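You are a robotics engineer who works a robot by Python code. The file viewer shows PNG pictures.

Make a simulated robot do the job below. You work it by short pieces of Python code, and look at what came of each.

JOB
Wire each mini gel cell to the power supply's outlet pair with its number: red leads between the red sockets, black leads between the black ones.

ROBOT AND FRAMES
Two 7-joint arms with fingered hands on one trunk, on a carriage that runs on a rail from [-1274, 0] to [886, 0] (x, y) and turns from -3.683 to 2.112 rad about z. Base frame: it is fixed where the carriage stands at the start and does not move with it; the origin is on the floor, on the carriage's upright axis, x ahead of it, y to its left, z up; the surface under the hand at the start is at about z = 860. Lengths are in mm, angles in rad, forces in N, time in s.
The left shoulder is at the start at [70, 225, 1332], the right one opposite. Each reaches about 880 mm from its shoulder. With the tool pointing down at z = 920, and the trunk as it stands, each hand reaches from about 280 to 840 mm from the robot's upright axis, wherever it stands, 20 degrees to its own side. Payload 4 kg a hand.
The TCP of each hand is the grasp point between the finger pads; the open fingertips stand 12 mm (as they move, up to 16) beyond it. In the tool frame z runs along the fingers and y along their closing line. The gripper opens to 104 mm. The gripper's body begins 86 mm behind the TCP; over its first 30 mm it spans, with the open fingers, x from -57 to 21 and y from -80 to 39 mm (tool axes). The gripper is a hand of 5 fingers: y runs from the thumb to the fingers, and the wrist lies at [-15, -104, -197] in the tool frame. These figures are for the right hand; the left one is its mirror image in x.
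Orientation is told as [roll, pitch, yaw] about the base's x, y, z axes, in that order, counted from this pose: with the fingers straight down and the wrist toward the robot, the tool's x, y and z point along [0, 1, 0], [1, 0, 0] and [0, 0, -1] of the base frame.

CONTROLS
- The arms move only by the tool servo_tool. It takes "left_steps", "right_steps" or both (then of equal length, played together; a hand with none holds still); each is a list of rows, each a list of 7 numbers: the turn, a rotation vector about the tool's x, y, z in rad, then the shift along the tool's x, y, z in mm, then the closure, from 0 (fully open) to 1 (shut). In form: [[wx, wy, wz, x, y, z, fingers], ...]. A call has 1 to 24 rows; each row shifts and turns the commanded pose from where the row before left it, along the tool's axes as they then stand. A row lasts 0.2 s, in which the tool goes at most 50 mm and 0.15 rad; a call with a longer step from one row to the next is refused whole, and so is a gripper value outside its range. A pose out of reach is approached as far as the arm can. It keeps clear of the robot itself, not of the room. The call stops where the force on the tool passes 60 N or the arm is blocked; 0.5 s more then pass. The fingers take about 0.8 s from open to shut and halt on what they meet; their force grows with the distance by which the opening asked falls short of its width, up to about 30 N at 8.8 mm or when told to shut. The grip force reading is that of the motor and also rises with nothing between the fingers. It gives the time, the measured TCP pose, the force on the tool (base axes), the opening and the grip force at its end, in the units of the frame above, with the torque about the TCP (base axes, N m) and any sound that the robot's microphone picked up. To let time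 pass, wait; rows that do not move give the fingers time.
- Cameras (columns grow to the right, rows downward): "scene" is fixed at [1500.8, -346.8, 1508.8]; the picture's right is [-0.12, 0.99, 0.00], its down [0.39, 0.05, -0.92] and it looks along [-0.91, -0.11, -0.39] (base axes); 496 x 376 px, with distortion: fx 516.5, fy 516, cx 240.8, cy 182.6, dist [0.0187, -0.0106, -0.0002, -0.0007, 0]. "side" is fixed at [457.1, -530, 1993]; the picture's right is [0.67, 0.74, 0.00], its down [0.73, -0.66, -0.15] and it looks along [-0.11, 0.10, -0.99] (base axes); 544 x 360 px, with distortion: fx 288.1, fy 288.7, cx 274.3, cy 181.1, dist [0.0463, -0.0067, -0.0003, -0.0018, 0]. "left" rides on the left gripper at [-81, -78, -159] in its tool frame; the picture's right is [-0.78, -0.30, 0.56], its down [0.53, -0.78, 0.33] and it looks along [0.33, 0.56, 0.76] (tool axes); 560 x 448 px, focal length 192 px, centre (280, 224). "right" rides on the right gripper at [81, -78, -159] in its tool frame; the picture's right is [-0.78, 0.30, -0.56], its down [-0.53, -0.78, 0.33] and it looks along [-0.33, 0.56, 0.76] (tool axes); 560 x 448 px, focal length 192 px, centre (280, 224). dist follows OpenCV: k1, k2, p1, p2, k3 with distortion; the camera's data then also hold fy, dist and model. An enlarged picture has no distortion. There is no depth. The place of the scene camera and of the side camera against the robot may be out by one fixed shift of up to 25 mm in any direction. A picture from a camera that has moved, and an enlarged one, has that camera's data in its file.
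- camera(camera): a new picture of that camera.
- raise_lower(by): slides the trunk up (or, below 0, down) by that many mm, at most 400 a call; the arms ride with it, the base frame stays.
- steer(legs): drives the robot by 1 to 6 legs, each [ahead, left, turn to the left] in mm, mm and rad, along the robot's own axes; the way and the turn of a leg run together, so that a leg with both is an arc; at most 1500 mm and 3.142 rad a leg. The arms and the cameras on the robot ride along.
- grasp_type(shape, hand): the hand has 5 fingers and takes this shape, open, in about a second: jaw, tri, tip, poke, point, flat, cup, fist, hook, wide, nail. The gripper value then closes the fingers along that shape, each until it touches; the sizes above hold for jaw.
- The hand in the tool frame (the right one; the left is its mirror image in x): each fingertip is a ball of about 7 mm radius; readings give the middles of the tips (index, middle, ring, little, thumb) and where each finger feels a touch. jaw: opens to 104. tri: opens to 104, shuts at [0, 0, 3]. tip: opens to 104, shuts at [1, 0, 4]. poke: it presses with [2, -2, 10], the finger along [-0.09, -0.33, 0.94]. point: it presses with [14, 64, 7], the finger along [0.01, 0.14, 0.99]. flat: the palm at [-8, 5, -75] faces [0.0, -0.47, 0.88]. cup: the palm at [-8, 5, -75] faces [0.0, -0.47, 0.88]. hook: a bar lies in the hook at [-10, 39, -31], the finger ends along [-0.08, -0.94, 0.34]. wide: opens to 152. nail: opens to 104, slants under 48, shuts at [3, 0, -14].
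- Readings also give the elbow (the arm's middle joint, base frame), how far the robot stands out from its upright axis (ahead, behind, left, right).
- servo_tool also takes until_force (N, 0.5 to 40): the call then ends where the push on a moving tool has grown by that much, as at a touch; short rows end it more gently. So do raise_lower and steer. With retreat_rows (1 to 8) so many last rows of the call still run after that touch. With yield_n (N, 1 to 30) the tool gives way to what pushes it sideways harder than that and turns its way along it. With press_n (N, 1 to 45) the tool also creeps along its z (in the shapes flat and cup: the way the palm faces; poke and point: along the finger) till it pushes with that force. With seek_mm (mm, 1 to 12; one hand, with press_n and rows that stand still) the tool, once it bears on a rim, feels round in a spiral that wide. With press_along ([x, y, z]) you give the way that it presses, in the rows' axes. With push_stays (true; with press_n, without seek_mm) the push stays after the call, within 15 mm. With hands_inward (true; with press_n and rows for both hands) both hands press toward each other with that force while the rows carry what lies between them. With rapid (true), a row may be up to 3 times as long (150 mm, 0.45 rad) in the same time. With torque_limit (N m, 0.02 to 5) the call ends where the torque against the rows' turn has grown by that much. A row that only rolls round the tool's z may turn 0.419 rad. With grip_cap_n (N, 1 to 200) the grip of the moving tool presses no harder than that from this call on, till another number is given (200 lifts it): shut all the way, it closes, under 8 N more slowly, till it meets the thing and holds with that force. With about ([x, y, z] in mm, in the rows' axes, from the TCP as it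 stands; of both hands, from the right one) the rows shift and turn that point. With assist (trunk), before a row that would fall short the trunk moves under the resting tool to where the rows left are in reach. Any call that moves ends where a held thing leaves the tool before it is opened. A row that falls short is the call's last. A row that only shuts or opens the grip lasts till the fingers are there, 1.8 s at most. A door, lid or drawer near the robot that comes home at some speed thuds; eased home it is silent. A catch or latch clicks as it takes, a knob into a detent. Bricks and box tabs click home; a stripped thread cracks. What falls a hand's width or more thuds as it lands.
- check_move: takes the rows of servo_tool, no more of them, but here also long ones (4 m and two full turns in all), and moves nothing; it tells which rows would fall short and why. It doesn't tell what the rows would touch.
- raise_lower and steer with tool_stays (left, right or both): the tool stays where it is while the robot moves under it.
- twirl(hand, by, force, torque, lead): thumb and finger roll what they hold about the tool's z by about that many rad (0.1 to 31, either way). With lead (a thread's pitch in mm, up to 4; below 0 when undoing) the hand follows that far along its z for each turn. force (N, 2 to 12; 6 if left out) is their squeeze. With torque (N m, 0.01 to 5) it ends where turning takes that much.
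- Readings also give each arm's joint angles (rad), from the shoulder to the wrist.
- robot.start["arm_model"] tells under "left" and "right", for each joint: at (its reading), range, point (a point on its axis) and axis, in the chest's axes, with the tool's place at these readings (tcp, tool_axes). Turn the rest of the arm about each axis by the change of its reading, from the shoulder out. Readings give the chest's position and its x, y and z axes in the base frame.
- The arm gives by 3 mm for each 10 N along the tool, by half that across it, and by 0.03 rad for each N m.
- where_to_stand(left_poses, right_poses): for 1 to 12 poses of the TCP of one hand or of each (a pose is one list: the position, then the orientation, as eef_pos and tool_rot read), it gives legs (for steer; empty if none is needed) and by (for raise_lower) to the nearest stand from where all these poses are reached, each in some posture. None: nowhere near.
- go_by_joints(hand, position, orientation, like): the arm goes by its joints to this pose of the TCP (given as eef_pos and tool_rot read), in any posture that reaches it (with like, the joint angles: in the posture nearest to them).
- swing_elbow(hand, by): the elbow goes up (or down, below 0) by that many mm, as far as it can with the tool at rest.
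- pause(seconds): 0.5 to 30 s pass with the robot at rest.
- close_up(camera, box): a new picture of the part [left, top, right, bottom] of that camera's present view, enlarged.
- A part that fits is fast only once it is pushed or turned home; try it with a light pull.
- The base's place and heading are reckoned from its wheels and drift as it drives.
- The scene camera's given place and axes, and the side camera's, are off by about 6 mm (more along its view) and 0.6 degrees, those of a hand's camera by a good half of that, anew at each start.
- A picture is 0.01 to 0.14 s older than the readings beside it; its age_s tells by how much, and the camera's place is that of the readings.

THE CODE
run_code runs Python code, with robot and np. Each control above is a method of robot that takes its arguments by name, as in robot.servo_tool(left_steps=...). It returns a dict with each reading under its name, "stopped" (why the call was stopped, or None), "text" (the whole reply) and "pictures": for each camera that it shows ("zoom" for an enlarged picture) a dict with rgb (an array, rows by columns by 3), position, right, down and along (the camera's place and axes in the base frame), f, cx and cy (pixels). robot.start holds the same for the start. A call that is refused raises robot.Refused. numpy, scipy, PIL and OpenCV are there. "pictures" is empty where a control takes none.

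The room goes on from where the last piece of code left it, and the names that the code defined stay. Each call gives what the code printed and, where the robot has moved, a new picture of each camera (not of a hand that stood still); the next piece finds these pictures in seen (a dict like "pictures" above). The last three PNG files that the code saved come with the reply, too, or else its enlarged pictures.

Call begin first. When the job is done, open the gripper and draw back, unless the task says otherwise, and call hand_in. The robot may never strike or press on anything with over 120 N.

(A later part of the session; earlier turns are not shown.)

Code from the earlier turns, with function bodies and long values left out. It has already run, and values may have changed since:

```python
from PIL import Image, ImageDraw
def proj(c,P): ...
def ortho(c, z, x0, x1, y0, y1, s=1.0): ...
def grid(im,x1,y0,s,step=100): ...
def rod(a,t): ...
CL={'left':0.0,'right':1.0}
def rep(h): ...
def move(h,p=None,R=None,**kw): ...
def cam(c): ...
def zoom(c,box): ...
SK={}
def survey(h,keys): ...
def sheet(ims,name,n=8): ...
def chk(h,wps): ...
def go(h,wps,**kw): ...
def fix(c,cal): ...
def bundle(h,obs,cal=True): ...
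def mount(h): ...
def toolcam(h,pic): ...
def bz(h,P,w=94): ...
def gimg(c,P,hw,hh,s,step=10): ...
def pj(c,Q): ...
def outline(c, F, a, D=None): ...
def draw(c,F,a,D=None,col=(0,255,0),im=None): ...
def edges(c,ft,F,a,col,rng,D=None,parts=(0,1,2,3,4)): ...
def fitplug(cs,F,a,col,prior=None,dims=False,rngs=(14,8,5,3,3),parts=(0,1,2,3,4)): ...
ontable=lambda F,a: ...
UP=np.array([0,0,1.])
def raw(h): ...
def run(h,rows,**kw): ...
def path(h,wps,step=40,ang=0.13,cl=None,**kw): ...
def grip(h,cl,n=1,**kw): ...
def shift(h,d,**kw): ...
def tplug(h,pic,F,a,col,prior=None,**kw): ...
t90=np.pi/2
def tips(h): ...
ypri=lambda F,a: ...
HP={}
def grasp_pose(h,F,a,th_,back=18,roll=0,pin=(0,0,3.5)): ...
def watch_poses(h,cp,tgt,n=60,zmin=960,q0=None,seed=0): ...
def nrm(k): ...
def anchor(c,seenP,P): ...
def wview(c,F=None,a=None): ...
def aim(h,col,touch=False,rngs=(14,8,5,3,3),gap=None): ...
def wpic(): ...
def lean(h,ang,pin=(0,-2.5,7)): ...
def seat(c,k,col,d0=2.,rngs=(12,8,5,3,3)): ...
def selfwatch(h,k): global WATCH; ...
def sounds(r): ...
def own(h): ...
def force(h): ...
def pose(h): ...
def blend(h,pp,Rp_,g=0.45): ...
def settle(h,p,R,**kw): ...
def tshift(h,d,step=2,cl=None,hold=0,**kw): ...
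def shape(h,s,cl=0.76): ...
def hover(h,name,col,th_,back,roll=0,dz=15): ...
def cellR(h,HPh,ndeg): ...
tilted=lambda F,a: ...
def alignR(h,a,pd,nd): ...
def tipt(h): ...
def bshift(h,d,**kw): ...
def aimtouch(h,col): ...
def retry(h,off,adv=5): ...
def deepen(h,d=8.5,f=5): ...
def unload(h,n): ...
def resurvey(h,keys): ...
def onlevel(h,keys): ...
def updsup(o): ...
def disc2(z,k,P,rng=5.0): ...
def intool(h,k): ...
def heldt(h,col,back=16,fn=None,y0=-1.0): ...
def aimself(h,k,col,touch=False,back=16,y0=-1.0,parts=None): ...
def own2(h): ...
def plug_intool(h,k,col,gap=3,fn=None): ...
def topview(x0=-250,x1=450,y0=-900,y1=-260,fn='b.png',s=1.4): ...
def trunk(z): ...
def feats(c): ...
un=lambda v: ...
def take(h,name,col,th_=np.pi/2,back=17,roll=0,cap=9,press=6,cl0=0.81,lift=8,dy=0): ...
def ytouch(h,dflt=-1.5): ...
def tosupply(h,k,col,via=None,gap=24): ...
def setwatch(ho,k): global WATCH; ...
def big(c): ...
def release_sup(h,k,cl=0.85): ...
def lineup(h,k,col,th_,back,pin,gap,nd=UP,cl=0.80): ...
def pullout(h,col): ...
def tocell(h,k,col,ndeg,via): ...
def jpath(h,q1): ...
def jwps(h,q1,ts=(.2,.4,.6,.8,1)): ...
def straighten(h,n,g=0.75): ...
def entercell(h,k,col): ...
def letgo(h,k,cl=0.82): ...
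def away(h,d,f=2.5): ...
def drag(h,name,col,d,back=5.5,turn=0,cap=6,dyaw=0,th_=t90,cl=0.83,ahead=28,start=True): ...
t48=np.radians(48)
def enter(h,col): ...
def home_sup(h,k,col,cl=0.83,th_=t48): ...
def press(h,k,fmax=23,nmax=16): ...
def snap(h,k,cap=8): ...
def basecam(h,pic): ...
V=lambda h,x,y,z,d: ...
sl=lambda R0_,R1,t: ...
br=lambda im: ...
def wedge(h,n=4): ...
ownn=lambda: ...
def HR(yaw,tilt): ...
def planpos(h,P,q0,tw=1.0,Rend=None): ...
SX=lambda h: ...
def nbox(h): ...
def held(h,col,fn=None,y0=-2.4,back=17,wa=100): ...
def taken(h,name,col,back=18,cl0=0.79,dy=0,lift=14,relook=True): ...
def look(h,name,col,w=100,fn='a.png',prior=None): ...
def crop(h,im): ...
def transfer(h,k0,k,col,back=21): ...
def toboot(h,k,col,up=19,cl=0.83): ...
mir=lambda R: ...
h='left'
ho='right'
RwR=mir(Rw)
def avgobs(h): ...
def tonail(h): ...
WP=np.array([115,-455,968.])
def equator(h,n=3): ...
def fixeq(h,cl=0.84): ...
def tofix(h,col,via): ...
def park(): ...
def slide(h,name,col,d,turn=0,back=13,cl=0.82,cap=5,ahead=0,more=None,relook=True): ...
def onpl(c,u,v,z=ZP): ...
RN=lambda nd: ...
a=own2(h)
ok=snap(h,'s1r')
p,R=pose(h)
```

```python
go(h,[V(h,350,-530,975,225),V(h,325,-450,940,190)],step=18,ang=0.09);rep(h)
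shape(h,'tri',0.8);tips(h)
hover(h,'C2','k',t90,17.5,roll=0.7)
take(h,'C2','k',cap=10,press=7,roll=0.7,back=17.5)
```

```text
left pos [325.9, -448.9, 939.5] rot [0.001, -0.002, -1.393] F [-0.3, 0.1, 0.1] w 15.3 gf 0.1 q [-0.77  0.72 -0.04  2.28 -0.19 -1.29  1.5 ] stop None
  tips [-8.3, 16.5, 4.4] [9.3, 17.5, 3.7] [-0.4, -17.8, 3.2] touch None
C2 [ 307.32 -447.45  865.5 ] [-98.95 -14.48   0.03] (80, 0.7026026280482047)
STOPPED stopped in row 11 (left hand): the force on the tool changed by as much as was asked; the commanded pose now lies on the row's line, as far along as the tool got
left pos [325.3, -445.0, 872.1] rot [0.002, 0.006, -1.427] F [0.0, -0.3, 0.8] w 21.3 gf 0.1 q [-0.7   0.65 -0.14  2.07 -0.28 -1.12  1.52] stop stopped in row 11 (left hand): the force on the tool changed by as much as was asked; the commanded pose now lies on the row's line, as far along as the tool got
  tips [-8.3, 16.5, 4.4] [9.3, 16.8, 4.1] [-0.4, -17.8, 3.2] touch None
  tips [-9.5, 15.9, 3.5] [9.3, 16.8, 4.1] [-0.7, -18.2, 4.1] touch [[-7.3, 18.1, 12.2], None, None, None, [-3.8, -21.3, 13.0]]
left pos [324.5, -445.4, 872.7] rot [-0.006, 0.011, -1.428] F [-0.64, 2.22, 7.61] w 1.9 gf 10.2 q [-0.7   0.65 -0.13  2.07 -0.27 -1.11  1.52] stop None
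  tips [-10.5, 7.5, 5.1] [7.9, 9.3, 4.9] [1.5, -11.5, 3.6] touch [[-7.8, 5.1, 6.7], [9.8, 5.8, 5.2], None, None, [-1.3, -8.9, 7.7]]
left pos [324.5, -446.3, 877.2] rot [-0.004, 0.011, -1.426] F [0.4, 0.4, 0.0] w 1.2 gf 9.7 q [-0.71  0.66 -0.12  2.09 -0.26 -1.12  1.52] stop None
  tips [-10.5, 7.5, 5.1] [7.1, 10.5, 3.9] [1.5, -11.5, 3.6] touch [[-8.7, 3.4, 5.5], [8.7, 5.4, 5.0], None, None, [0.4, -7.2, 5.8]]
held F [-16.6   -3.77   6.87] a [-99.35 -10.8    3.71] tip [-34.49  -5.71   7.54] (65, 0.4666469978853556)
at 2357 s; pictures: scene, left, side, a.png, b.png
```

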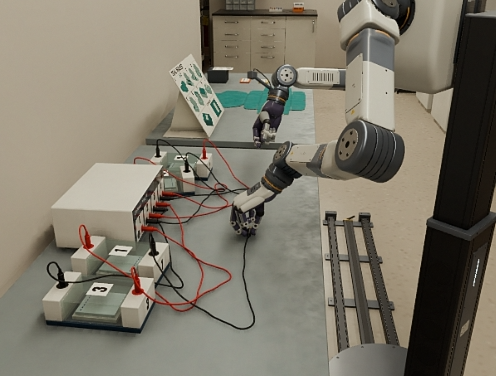

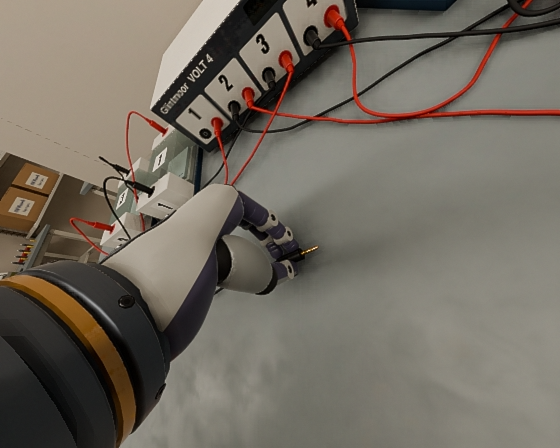

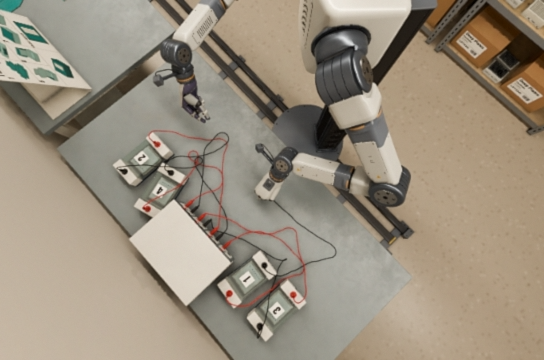

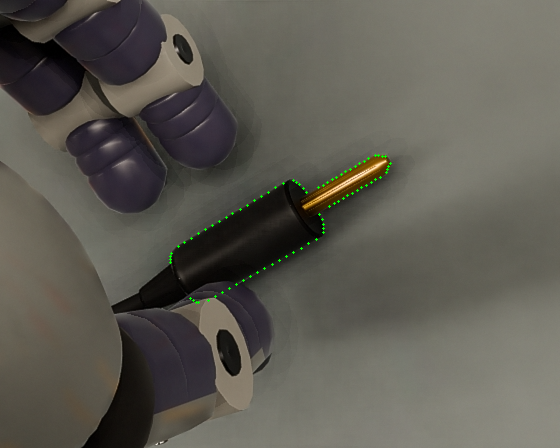

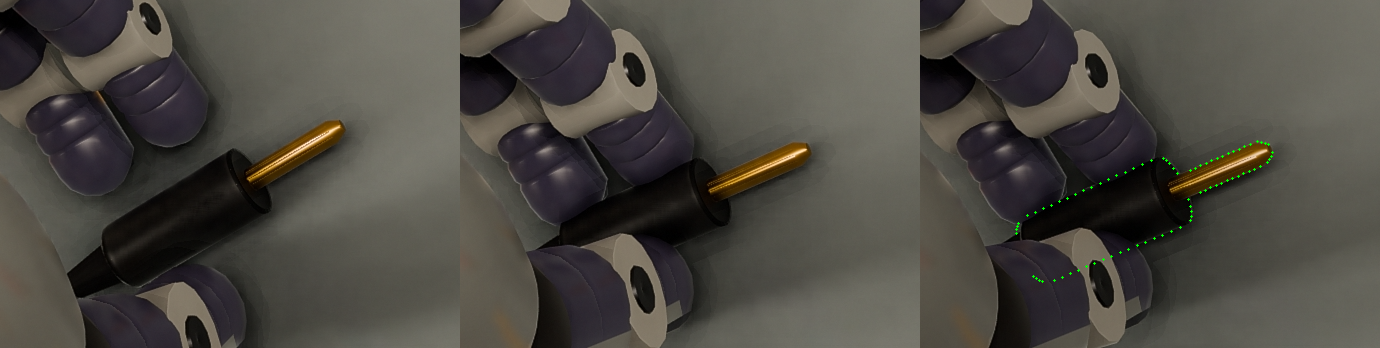

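```python
r=go(h,[V(h,326,-448,905,189),V(h,355,-505,918,215),V(h,392,-560,920,245)],step=8,ang=0.05);rep(h);tips(h)
im=held(h,'k',y0=ytouch(h),back=17.5);Image.fromarray(im).save('b.png')
```

```text
left pos [392.5, -559.9, 919.0] rot [0.002, -0.004, -0.432] F [-0.4, -0.2, -0.5] w 0.0 gf 9.7 q [-0.3   0.49  0.17  1.86 -0.12 -1.75  1.75] stop None
  tips [-9.3, 7.6, 5.2] [9.5, 9.3, 3.8] [0.6, -11.9, 3.8] touch [[-8.9, 4.5, 5.3], [9.7, 5.8, 6.2], None, None, [-1.3, -7.0, 5.5]]
held F [-16.04  -2.29   9.37] a [-99.68  -7.78   2.04] tip [-33.98  -3.69   9.73] (61, 0.19583727880328242)
at 2363 s; pictures: scene, left, side, b.png
```

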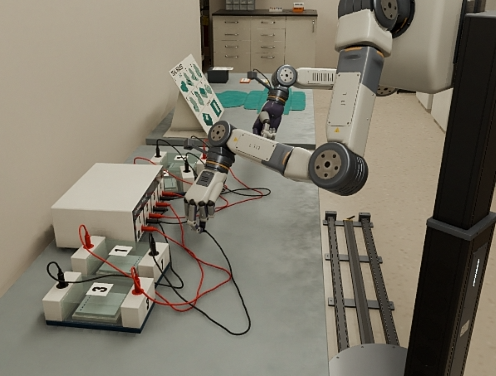

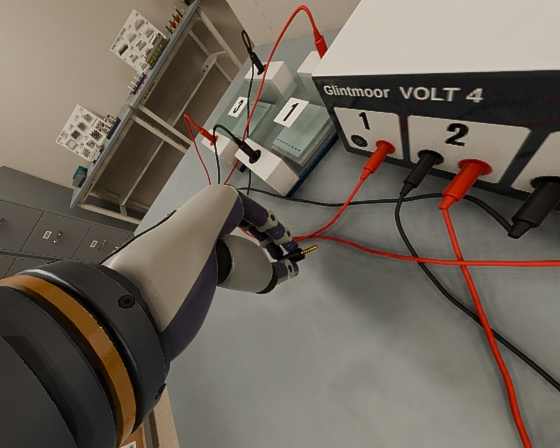

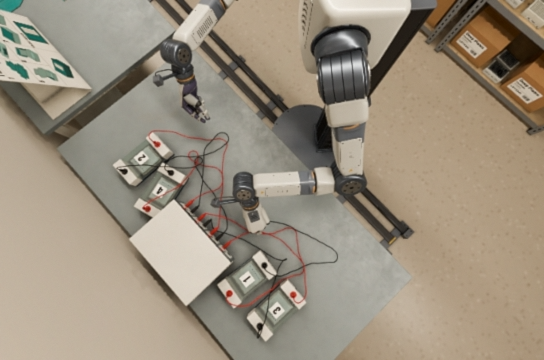

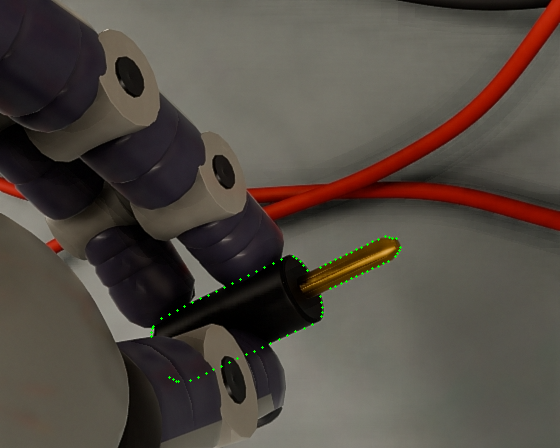

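```python
HP[h]=(np.array([-16.4,-3.2,7.4]),un(np.array([-0.995,-0.09,0.028])))
im=tosupply(h,'s1k','k',via=[V(h,410,-600,920,262)],gap=26);Image.fromarray(im).save('b.png')
go(ho,[(WP+[-20,0,35],RwR),(WP,RwR)],step=25);grip(ho,CL[ho],1)
setwatch(ho,'s1k');tips(h)
off,im=aim(h,'k');Image.fromarray(im).save('a.png')
```

```text
left pos [418.3, -645.9, 906.6] rot [-0.017, 0.0, 0.044] F [0.1, 0.4, -0.3] w 0.4 gf 10.2 q [ 0.08  0.48  0.25  1.39 -0.17 -1.83  1.91] stop None
  tips [-8.6, 6.9, 4.0] [9.5, 9.3, 3.8] [1.5, -11.3, 3.7] touch [[-9.7, 2.6, 4.9], [10.0, 4.5, 6.1], None, None, [-0.2, -7.6, 6.2]]
held F [-16.61  -3.78   6.9 ] a [-99.46 -10.35  -0.85] tip [-34.51  -5.64   6.75] (57, 0.2738434334745879)
disc off [2.12 0.   0.06] 10.24 90
  tips [-8.6, 6.9, 4.0] [9.5, 9.3, 3.8] [1.5, -11.3, 3.7] touch [[-8.6, 3.0, 5.3], [10.1, 5.3, 6.8], None, None, [-0.1, -6.3, 5.7]]
tip-socket [-11.91  31.74   9.16] kin [-0.69 25.81  1.07] a [-12.12 -98.98   7.54] (38, 0.3975179741734142)
at 2367 s; pictures: scene, right, left, side, b.png, w.png, a.png
```

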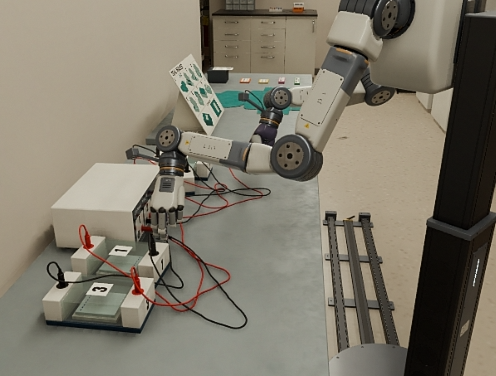

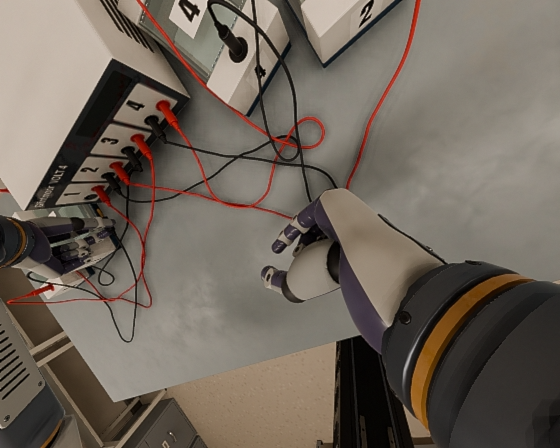

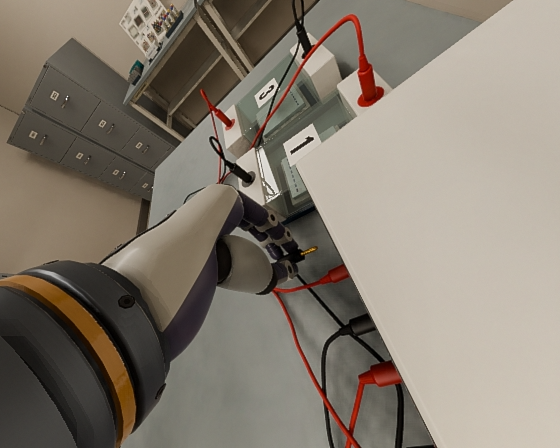

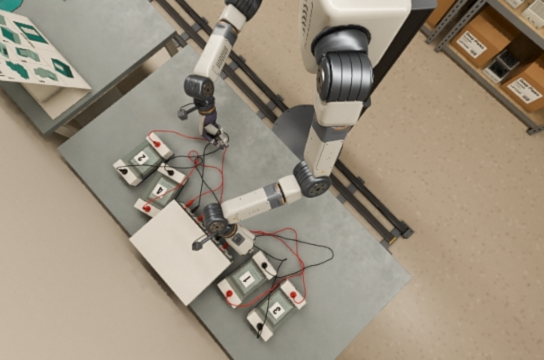

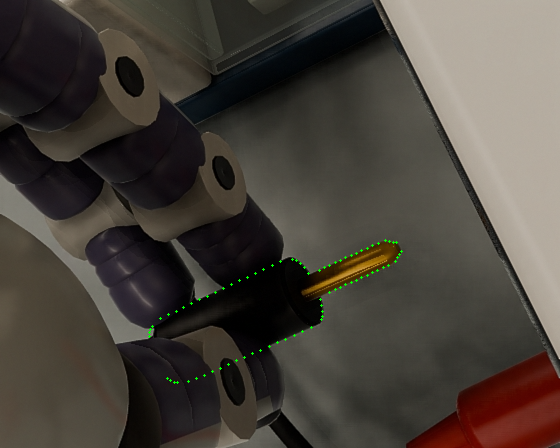

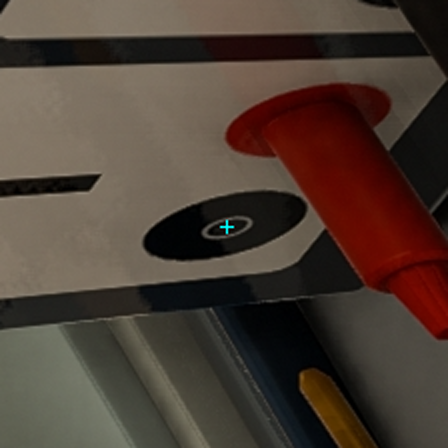

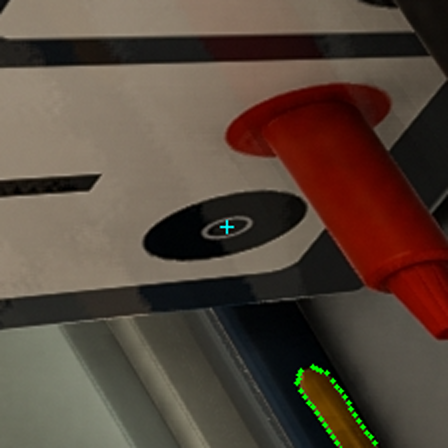

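```python
c=WATCH['c'];print(c['position'],un(SK['s1k']-c['position']))
```

```text
[  19.81 -490.58 1141.68] [ 0.77 -0.42 -0.47]
at 2367 s; pictures: none, as the robot has not moved
```

```python
aim0=aim
def aim(h,col,**kw):
    off,im=aim0(h,col,**kw);k=WATCH['k'];p,R=pose(h);kin=p+R@tipt(h)-SK[k]
    ls=un(SK[k]+off-WATCH['c']['position']);off=off-ls*((off-kin)@ls);print('  depth-fixed',off);return off,im
n=nrm('s1k');lat=lambda o:o-n*(o@n)
off,im=aim(h,'k')
r=bshift(h,-lat(off)*.7+n*(6-off@n),step=2,hold=1,until_force=2.5);rep(h);tips(h)
off,im=aim(h,'k');Image.fromarray(im).save('a.png')
im=held(h,'k',y0=ytouch(h),back=17.5) if False else own(h);Image.fromarray(im).save('b.png')
```

```text
tip-socket [-10.93  31.28   8.6 ] kin [-0.69 25.81  1.07] a [-12.58 -98.87   8.2 ] (38, 0.36076303805938037)
  depth-fixed [-0.03 26.04  1.98]
left pos [418.2, -665.6, 905.5] rot [-0.017, 0.0, 0.044] F [0.1, 0.3, -0.3] w 0.5 gf 9.8 q [ 0.14  0.49  0.24  1.29 -0.18 -1.79  1.9 ] stop None
  tips [-8.6, 6.9, 4.0] [9.5, 9.3, 3.8] [1.5, -11.3, 3.7] touch [[-9.0, 3.2, 5.0], [10.1, 4.8, 6.3], None, None, [0.0, -6.9, 6.3]]
tip-socket [-3.5   7.81  1.51] kin [-0.66  5.94 -0.23] a [ -9.15 -99.47   4.72] (37, 0.3295064094015093)
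  depth-fixed [-0.55  6.24 -0.31]
at 2369 s; pictures: scene, left, side, a.png, b.png
```

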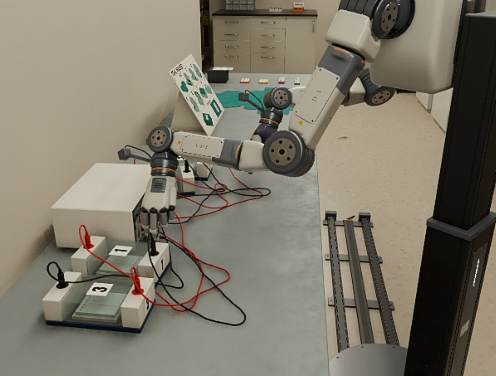

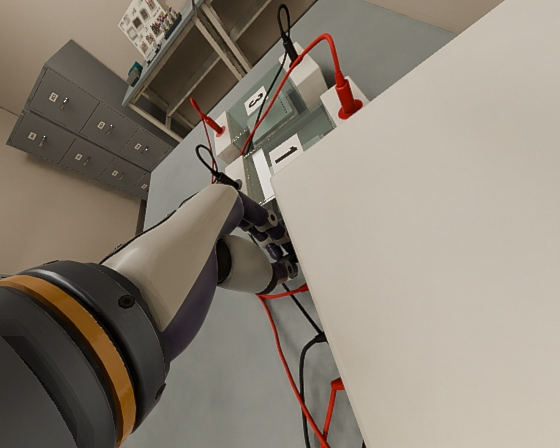

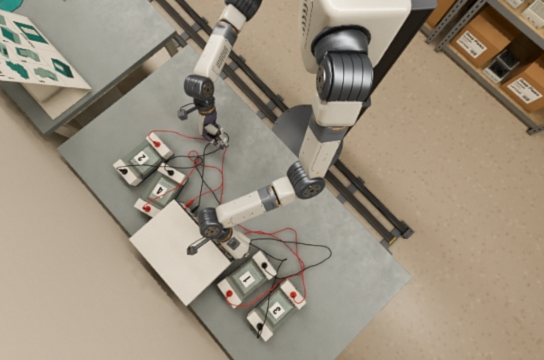

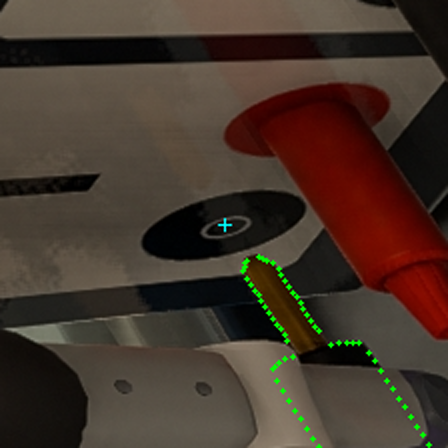

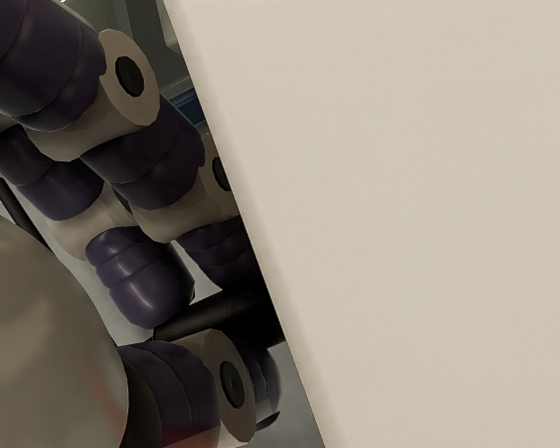

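```python
bshift(h,[0.4,0,0.3],hold=1)
r=bshift(h,-n*(6.2+9),step=1,until_force=2.8);rep(h);tips(h);p,R=raw(h);dep=-(p+R@tipt(h)-SK['s1k'])@n;print('dep',dep)
sheet([big(wpic()),wview(wpic())],'a.png',2)
```

```text
left pos [418.2, -678.2, 904.3] rot [-0.017, -0.002, 0.044] F [1.0, 2.7, -0.7] w 0.7 gf 10.0 q [ 0.18  0.5   0.23  1.24 -0.18 -1.77  1.9 ] stop stopped in row 15 (left hand): the force on the tool changed by as much as was asked; the commanded pose now lies on the row's line, as far along as the tool got
  tips [-8.6, 6.9, 4.0] [9.5, 9.3, 3.8] [0.3, -11.8, 3.6] touch [[-8.4, 3.2, 5.0], [9.4, 4.7, 5.7], None, None, [0.5, -7.5, 6.0]]
dep 6.4563778137899135
at 2373 s; pictures: scene, left, side, a.png
```

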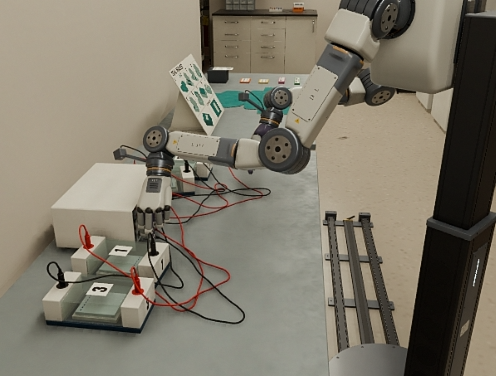

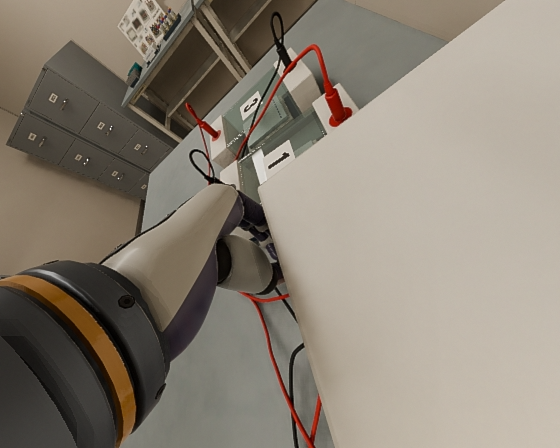

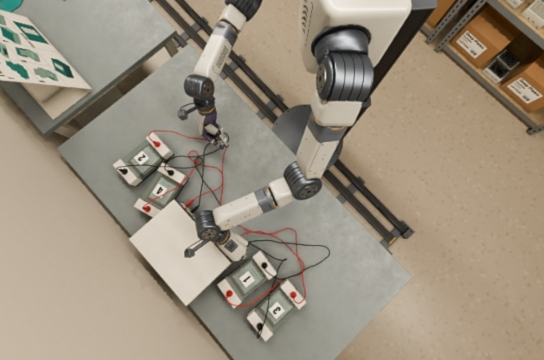

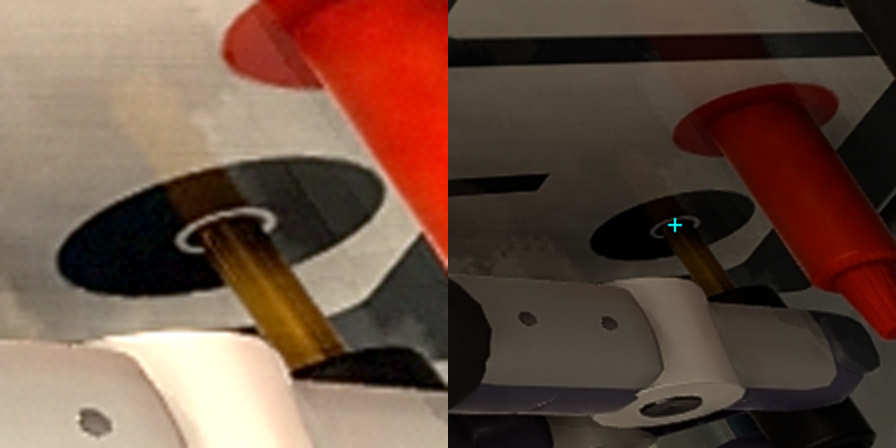

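```python
deepen(h,4.5,4.5);p,R=raw(h);print('dep',-(p+R@tipt(h)-SK['s1k'])@n)
sheet([big(wpic()),wview(wpic())],'a.png',2)
```

```text
left pos [419.2, -678.0, 905.4] rot [-0.013, 0.0, 0.044] F [0.48, 4.19, 0.26] w 1.0 gf 10.1 q [ 0.19  0.5   0.23  1.23 -0.18 -1.77  1.89] stop None
  tips [-8.6, 6.9, 4.0] [7.4, 10.4, 2.9] [0.6, -11.8, 3.7] touch [[-8.3, 3.3, 5.0], [9.6, 5.0, 5.5], None, None, [0.9, -6.9, 6.5]]
dep 6.232028057899811
at 2376 s; pictures: scene, side, a.png
```

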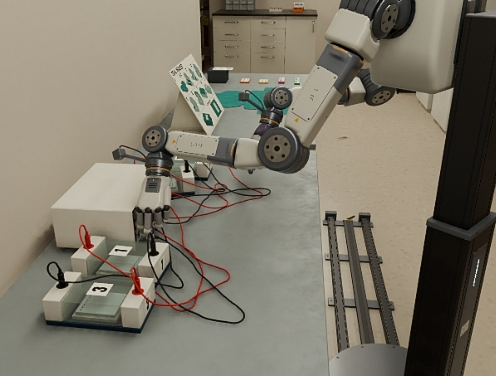

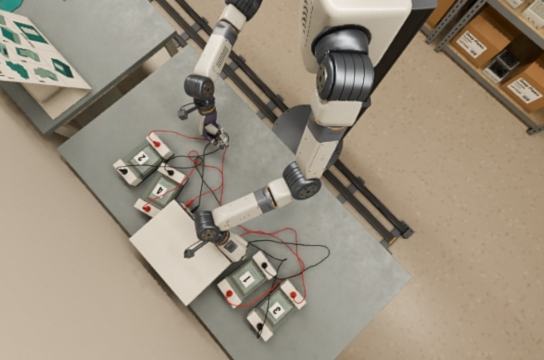

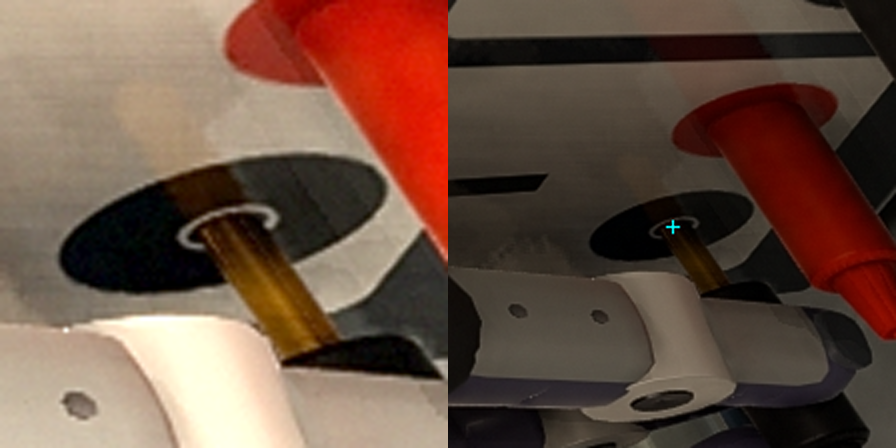

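```python
release_sup(h,'s1k',cl=0.86);Image.fromarray(wview(wpic())).save('w.png');park()
shape(h,'tip',0.85);lineup(h,'s1k','k',t48,36,(1.0,-1.0,2.7),11,cl=0.85);tips(h)
```

```text
left pos [418.2, -677.8, 906.1] rot [-0.015, -0.001, 0.046] F [-0.16, -0.11, 0.19] w 14.7 gf 0.0 q [ 0.18  0.5   0.23  1.24 -0.18 -1.77  1.89] stop None
socket in tool [-28.23  -2.54  46.76] kin [-27.61  -1.63  46.59] r 10.07 83
plug in tool F [-17.79  -2.37  37.38] a(base) [  -0.67 -100.      0.06] (42, 1.1231998571354285) gap 14.0
socket in tool [-38.11  -0.28  36.07] kin [-37.66  -0.31  35.8 ] r 10.09 84
plug in tool F [-27.97  -0.08  27.04] a(base) [  -0.57 -100.      0.08] (46, 1.1258395552395197) gap 13.6
rest [-0.2   1.28  0.27]
socket in tool [-38.36  -1.06  36.14] kin [-37.59  -1.38  35.63] r 10.13 84
plug in tool F [-28.24  -0.86  27.12] a(base) [  -0.59 -100.      0.06] (45, 1.0105432761407926) gap 13.6
rest [-0.47  0.51  0.35]
left pos [415.6, -654.6, 900.8] rot [-0.733, 0.002, 0.005] F [-0.7, 1.1, 0.5] w 16.9 gf 0.0 q [-0.22  0.32  0.24  1.59 -0.58 -1.29  2.5 ] stop None
  tips [-1.5, 15.1, 4.1] [9.3, -4.3, -47.8] [0.1, -16.7, 3.3] touch None
at 2390 s; pictures: scene, right, left, side, w.png, b.png
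```

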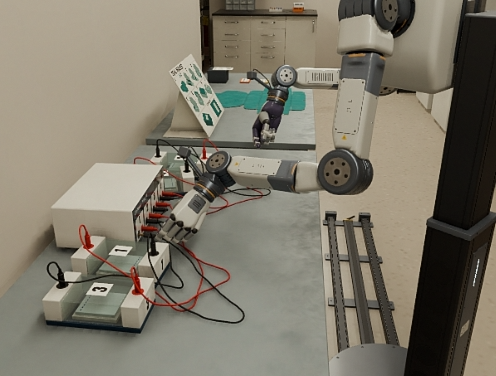

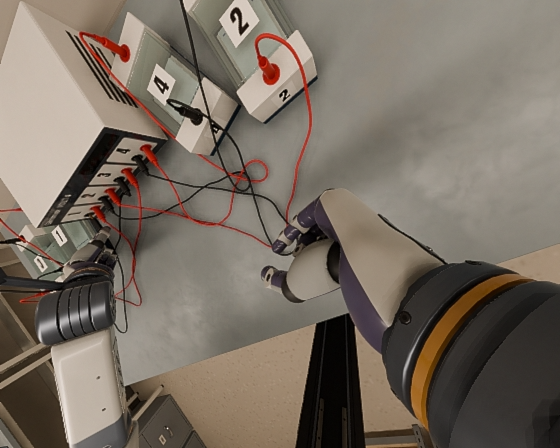

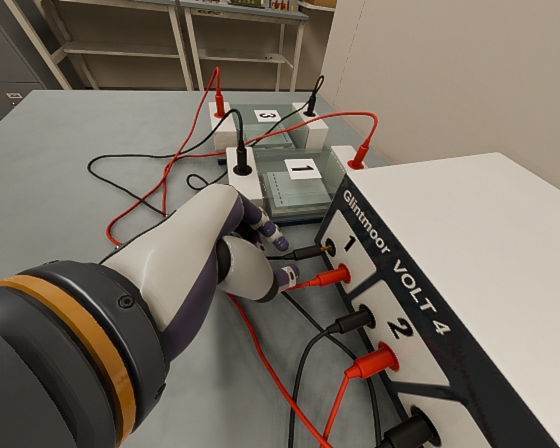

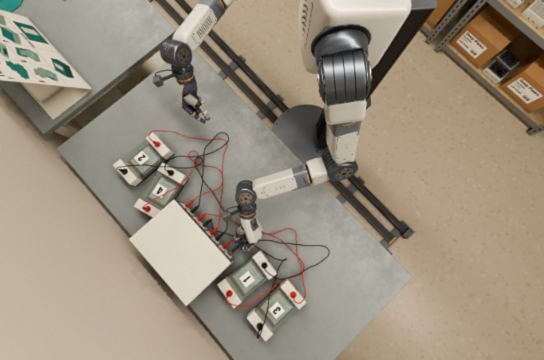

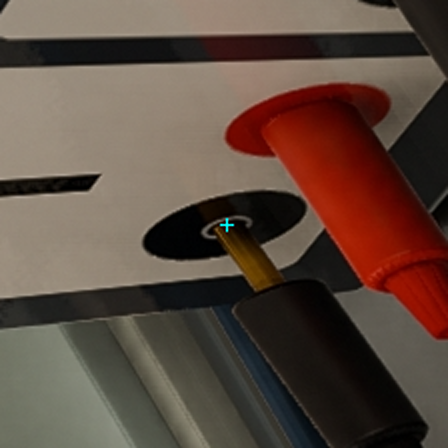

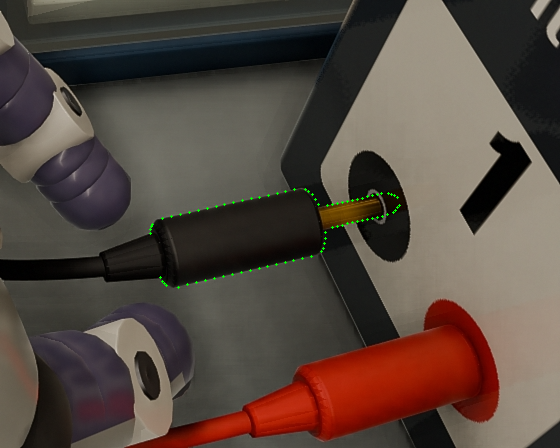

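```python
ok=snap(h,'s1k')
```

```text
left pos [415.7, -654.5, 900.9] rot [-0.733, 0.002, 0.005] F [0.14, 0.14, -0.16] w 0.0 gf 3.9 q [-0.22  0.32  0.24  1.59 -0.58 -1.29  2.5 ] stop None
  tips [-2.0, 1.4, 2.4] [9.3, -3.9, -54.3] [0.4, -6.5, 4.4] touch None
  F [-0.42  3.18  0.12] ht 48.3 None []
  F [0.08 3.62 0.45] ht 44.8 None []
  F [-0.49  2.67  0.24] ht 42.0 (None, [0.6, -0.1, -1.6]) []
  F [-0.38  6.77  0.13] ht 41.0 (None, [1.5, 0.9, 1.3]) []
  F [-0.41  6.84  0.22] ht 40.7 (None, [2.8, 1.1, 1.5]) []
  F [-0.43  8.8   0.05] ht 40.9 (None, [3.2, 2.4, 3.4]) []
  F [-0.07 -0.29  0.02] ht 33.4 None []
  F [-0.32  0.48  0.44] ht 30.4 None []
  F [-0.09  0.84  0.36] ht 27.5 None []
  tips [-3.5, -2.1, 1.5] [9.2, -4.2, -48.0] [6.0, -1.5, 1.9] touch None
NO SNAP
at 2407 s; pictures: scene, left, side, a.png
```

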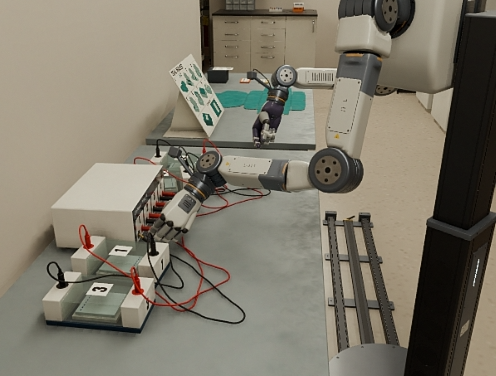

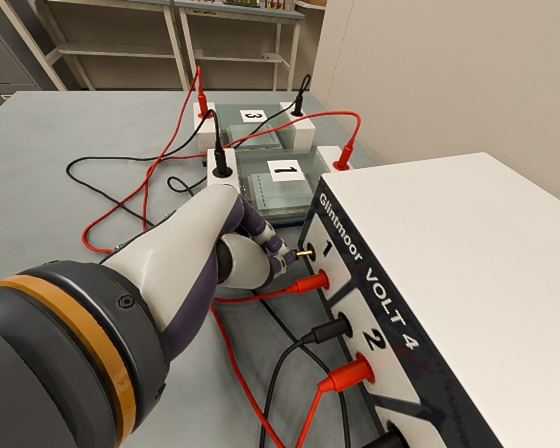

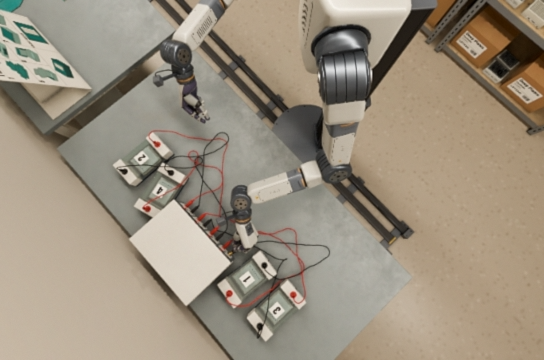

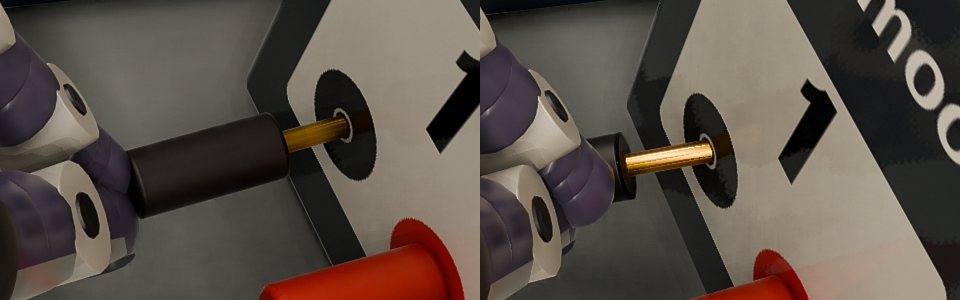

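```python
rep(h);tips(h);a=own2(h);Image.fromarray(a).save('c.png')
go(ho,[(WP+[-20,0,35],RwR),(WP,RwR)],step=15)
c=basecam(ho,cam(ho));u,v=proj(c,SK['s1k']+[0,22,-3]);z=basecam(ho,zoom(ho,[u-40,v-32,u+40,v+32]));Image.fromarray(z['rgb']).save('a.png');zW=z
zs=robot.close_up(camera='scene',box=[125,205,205,266]);Image.fromarray(zs['pictures']['zoom']['rgb']).save('b.png')
```

```text
left pos [415.2, -676.7, 899.4] rot [-0.732, 0.002, 0.0] F [-0.09, 0.84, 0.36] w 0.0 gf 7.6 q [-0.17  0.34  0.24  1.52 -0.57 -1.27  2.48] stop None
  tips [-3.5, -2.1, 1.5] [9.2, -4.2, -48.0] [6.0, -1.5, 1.9] touch None
at 2413 s; pictures: scene, right, side, c.png, a.png, b.png
```

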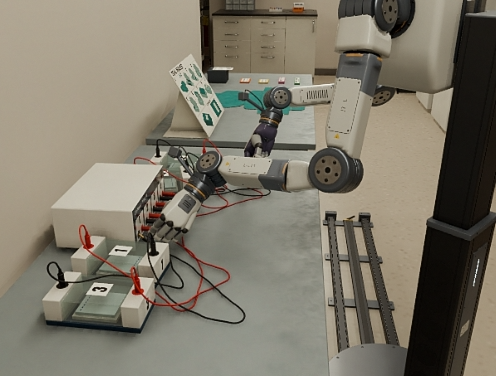

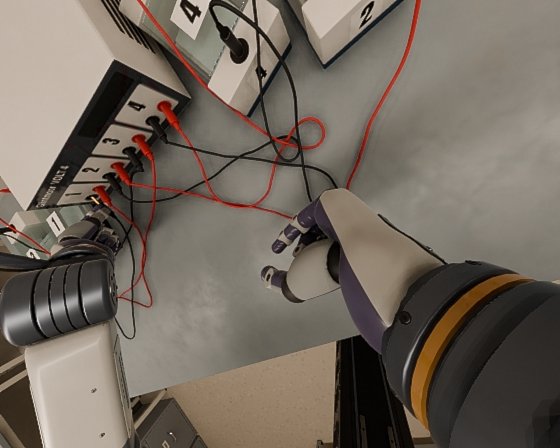

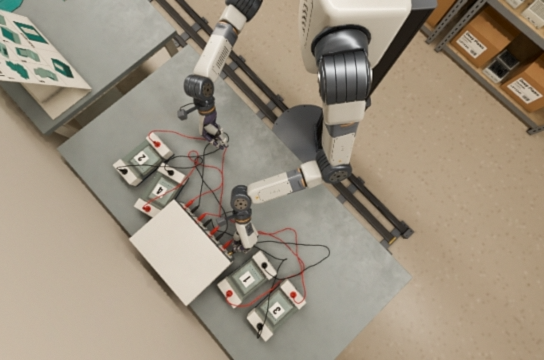

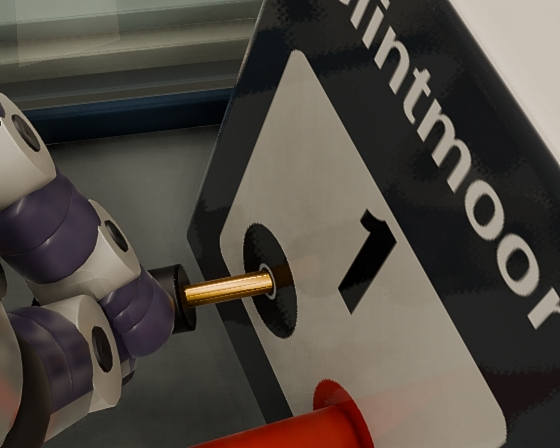

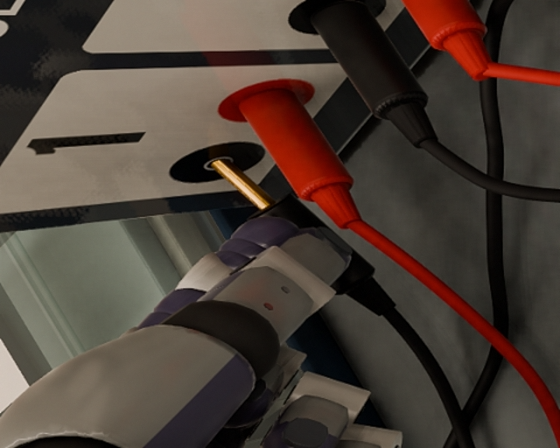

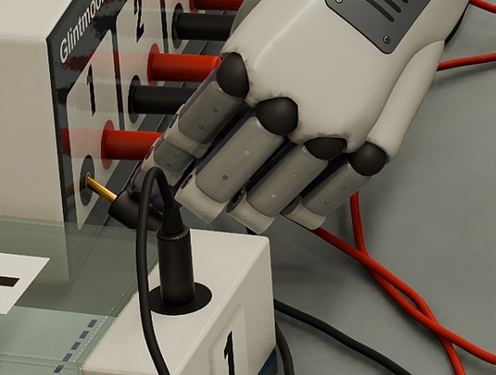

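```python
def ray(c,u,v): return un(c['along']+c['right']*(u-c['cx'])/c['f']+c['down']*(v-c['cy'])/c['f'])
zL=basecam(h,zoom(h,[266,205,360,280]))
def plane(c,p1,p2): return un(np.cross(ray(c,*p1),ray(c,*p2)))
nL=plane(zL,(186,296),(268,282));nR=plane(zW,(218,163),(266,206));S=zs['pictures']['zoom'];nS=plane(S,(88,180),(116,200))
for a,b in((nL,nR),(nL,nS),(nR,nS)):
    ax=un(np.cross(a,b));ax*=-np.sign(ax[1]);print(ax.round(3),np.degrees(np.arcsin(ax[2])).round(1),round(a@b,2))
```

```text
[-0.27 -0.84  0.46] 27.4 -0.85
[-0.27 -0.86  0.44] 26.2 -0.25
[-0.26 -0.86  0.45] 26.7 -0.29
at 2415 s; pictures: 3190_zoom.png
```

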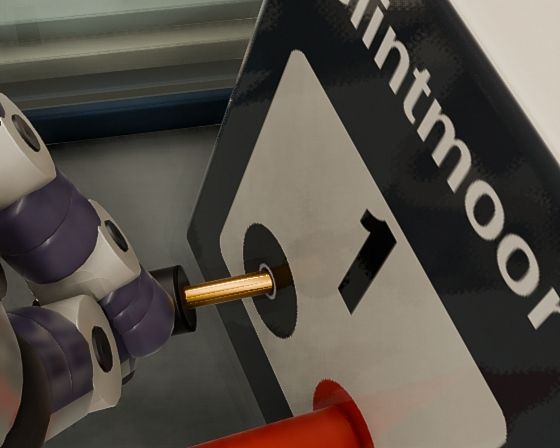

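```python
aP=un(np.array([-0.265,-0.853,0.45]));FP=SK['s1k']-16*aP
p,R=pose(h);Rq=rod([0,0,1],np.radians(-8))@R
print('plug axis in tool',Rq.T@aP)
pin=np.array([-0.6,-1.0,3.3]);pq=FP-16*aP-Rq@pin;up=un(UP-aP*aP[2]);print(pq,up)
bshift(h,[0,1,5],step=2)
move(h,pq+up*19,Rq,step=2,ang=0.03,until_force=2.5);grip(h,0.84,3);rep(h);tips(h)
def hung(fn='b.png'):
    p,R=pose(h);A,B,zz=intool(h,'s1k');a0=R.T@aP;a0n=R.T@-nrm('s1k')
    ct=toolcam(h,zz);ls=un(A-ct['position'])
    pri=lambda F,a:np.r_[((F+a*((A-F)@a))-A)*5,(a-a0)@ls*150,(a-a0)*10]
    (F,a,_,q),c=tplug(h,zz,A-a0*16,a0,'k',prior=pri,rngs=(16,10,6,4,3,3),parts=(0,2,3))
    print('F',F,'a base',R@a,q,'gap',round((A-F)@a,1),'to grip',F-16*a-pin)
    Image.fromarray(draw(c,F,a)).save(fn);return F,a
F,a=hung()
```

```text
plug axis in tool [-0.96 -0.15  0.25]
[ 424.57 -676.8   887.13] [0.13 0.43 0.89]
left pos [427.4, -668.0, 905.1] rot [-0.731, 0.0, -0.133] F [0.28, 0.13, 0.02] w 17.7 gf 0.0 q [-0.29  0.39  0.26  1.6  -0.49 -1.16  2.44] stop None
  tips [-1.6, 13.8, 3.7] [8.9, -3.5, -46.6] [0.3, -15.8, 3.2] touch None
socket in tool [-26.51  -7.77  30.39] kin [-26.09  -7.37  30.53] r 10.1 90
F [ 0.47 -6.92 24.49] a base [-0.15 -0.86  0.49] (8, 0.9480294832610916) gap 27.6 to grip [16.69 -5.42 17.76]
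at 2422 s; pictures: scene, left, side, b.png
```

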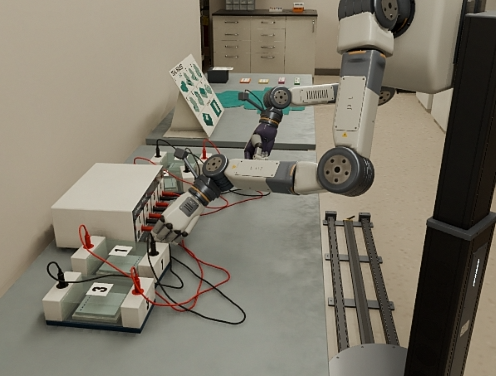

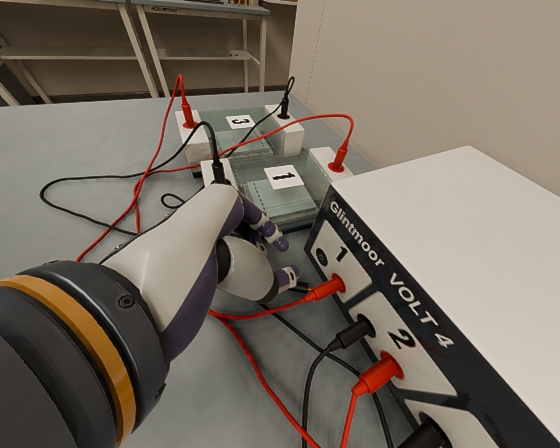

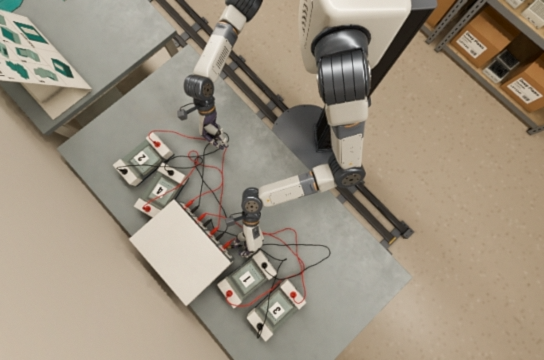

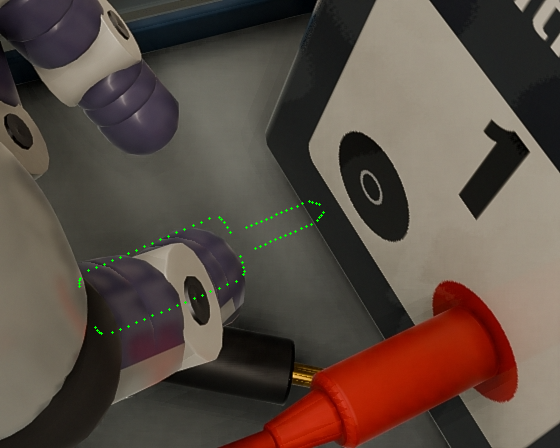

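```python
away(h,[-5,25,35]);rep(h)
c=basecam(h,cam(h));z=bz(h,np.array([418,-685,866.]),150);Image.fromarray(z['rgb']).save('c.png');zL=z
c=basecam(ho,cam(ho));u,v=proj(c,[418,-670,870]);zW=basecam(ho,zoom(ho,[u-55,v-44,u+55,v+44]));Image.fromarray(zW['rgb']).save('a.png')
```

```text
left pos [423.0, -643.6, 939.3] rot [-0.731, 0.0, -0.133] F [-0.4, -1.0, 0.2] w 17.7 gf 0.0 q [-0.37  0.38  0.28  1.79 -0.47 -1.26  2.39] stop None
at 2425 s; pictures: scene, left, side, c.png, a.png
```

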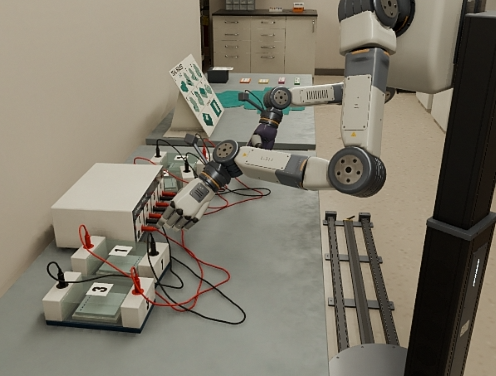

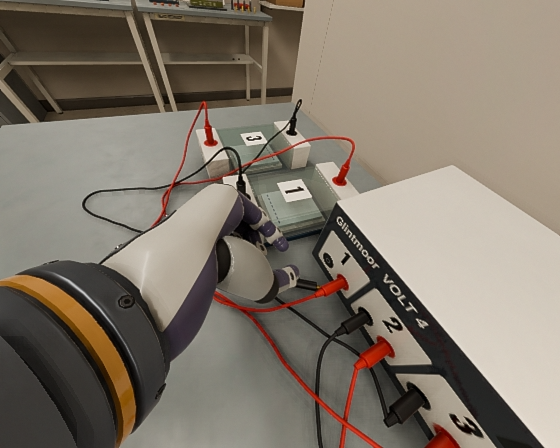

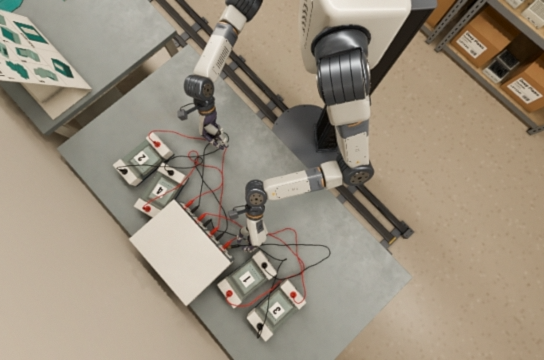

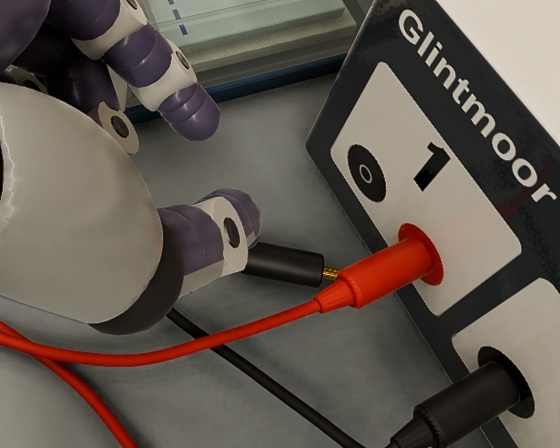

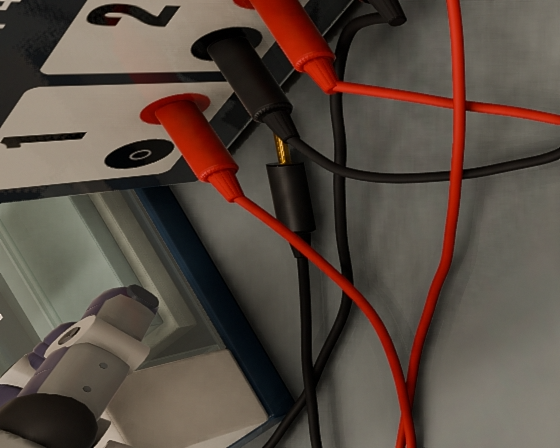

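```python
Fw=onpl(zW,285,170);Rw_=onpl(zW,297,228);Fl=onpl(zL,322,270);Rl=onpl(zL,250,260)
print(Fw,Rw_,Fl,Rl)
F,a,_,q=fitplug([zW],Fw,un(Fw-Rw_),'k',prior=ontable,rngs=(12,8,5,3,3));print(F,a,q)
F2,a2,_,q=fitplug([zL],Fl,un(Fl-Rl),'k',prior=ontable,rngs=(12,8,5,3,3));print(F2,a2,q)
print('A cord',[onpl(zW,u,v,861.5).round(0).tolist() for u,v in[(340,110),(342,220),(347,300),(320,370),(270,440)]])
print('C cord',[onpl(zW,u,v,862).round(0).tolist() for u,v in[(303,260),(307,330),(314,440)]])
print('cell1 base corner',onpl(zW,288,400,860),onpl(zW,170,190,860))
o=ortho(zW,865,330,520,-730,-560,4);grid(o,520,-730,4).save('a.png')
```

```text
[ 403.47 -686.98  865.5 ] [ 416.28 -667.25  865.5 ] [ 398.89 -690.3   865.5 ] [ 412.07 -668.17  865.5 ]
[ 401.46 -688.61  865.5 ] [-0.56 -0.83 -0.  ] (62, 0.43823342489569084)
[ 397.93 -691.    865.5 ] [-0.55 -0.84  0.  ] (55, 0.7820173651919107)
A cord [[365.0, -690.0, 862.0], [397.0, -659.0, 862.0], [421.0, -634.0, 862.0], [459.0, -620.0, 862.0], [514.0, -612.0, 862.0]]
C cord [[429.0, -658.0, 862.0], [451.0, -636.0, 862.0], [487.0, -599.0, 862.0]]
cell1 base corner [ 490.15 -620.33  860.  ] [ 478.15 -721.66  860.  ]
at 2425 s; pictures: a.png
```

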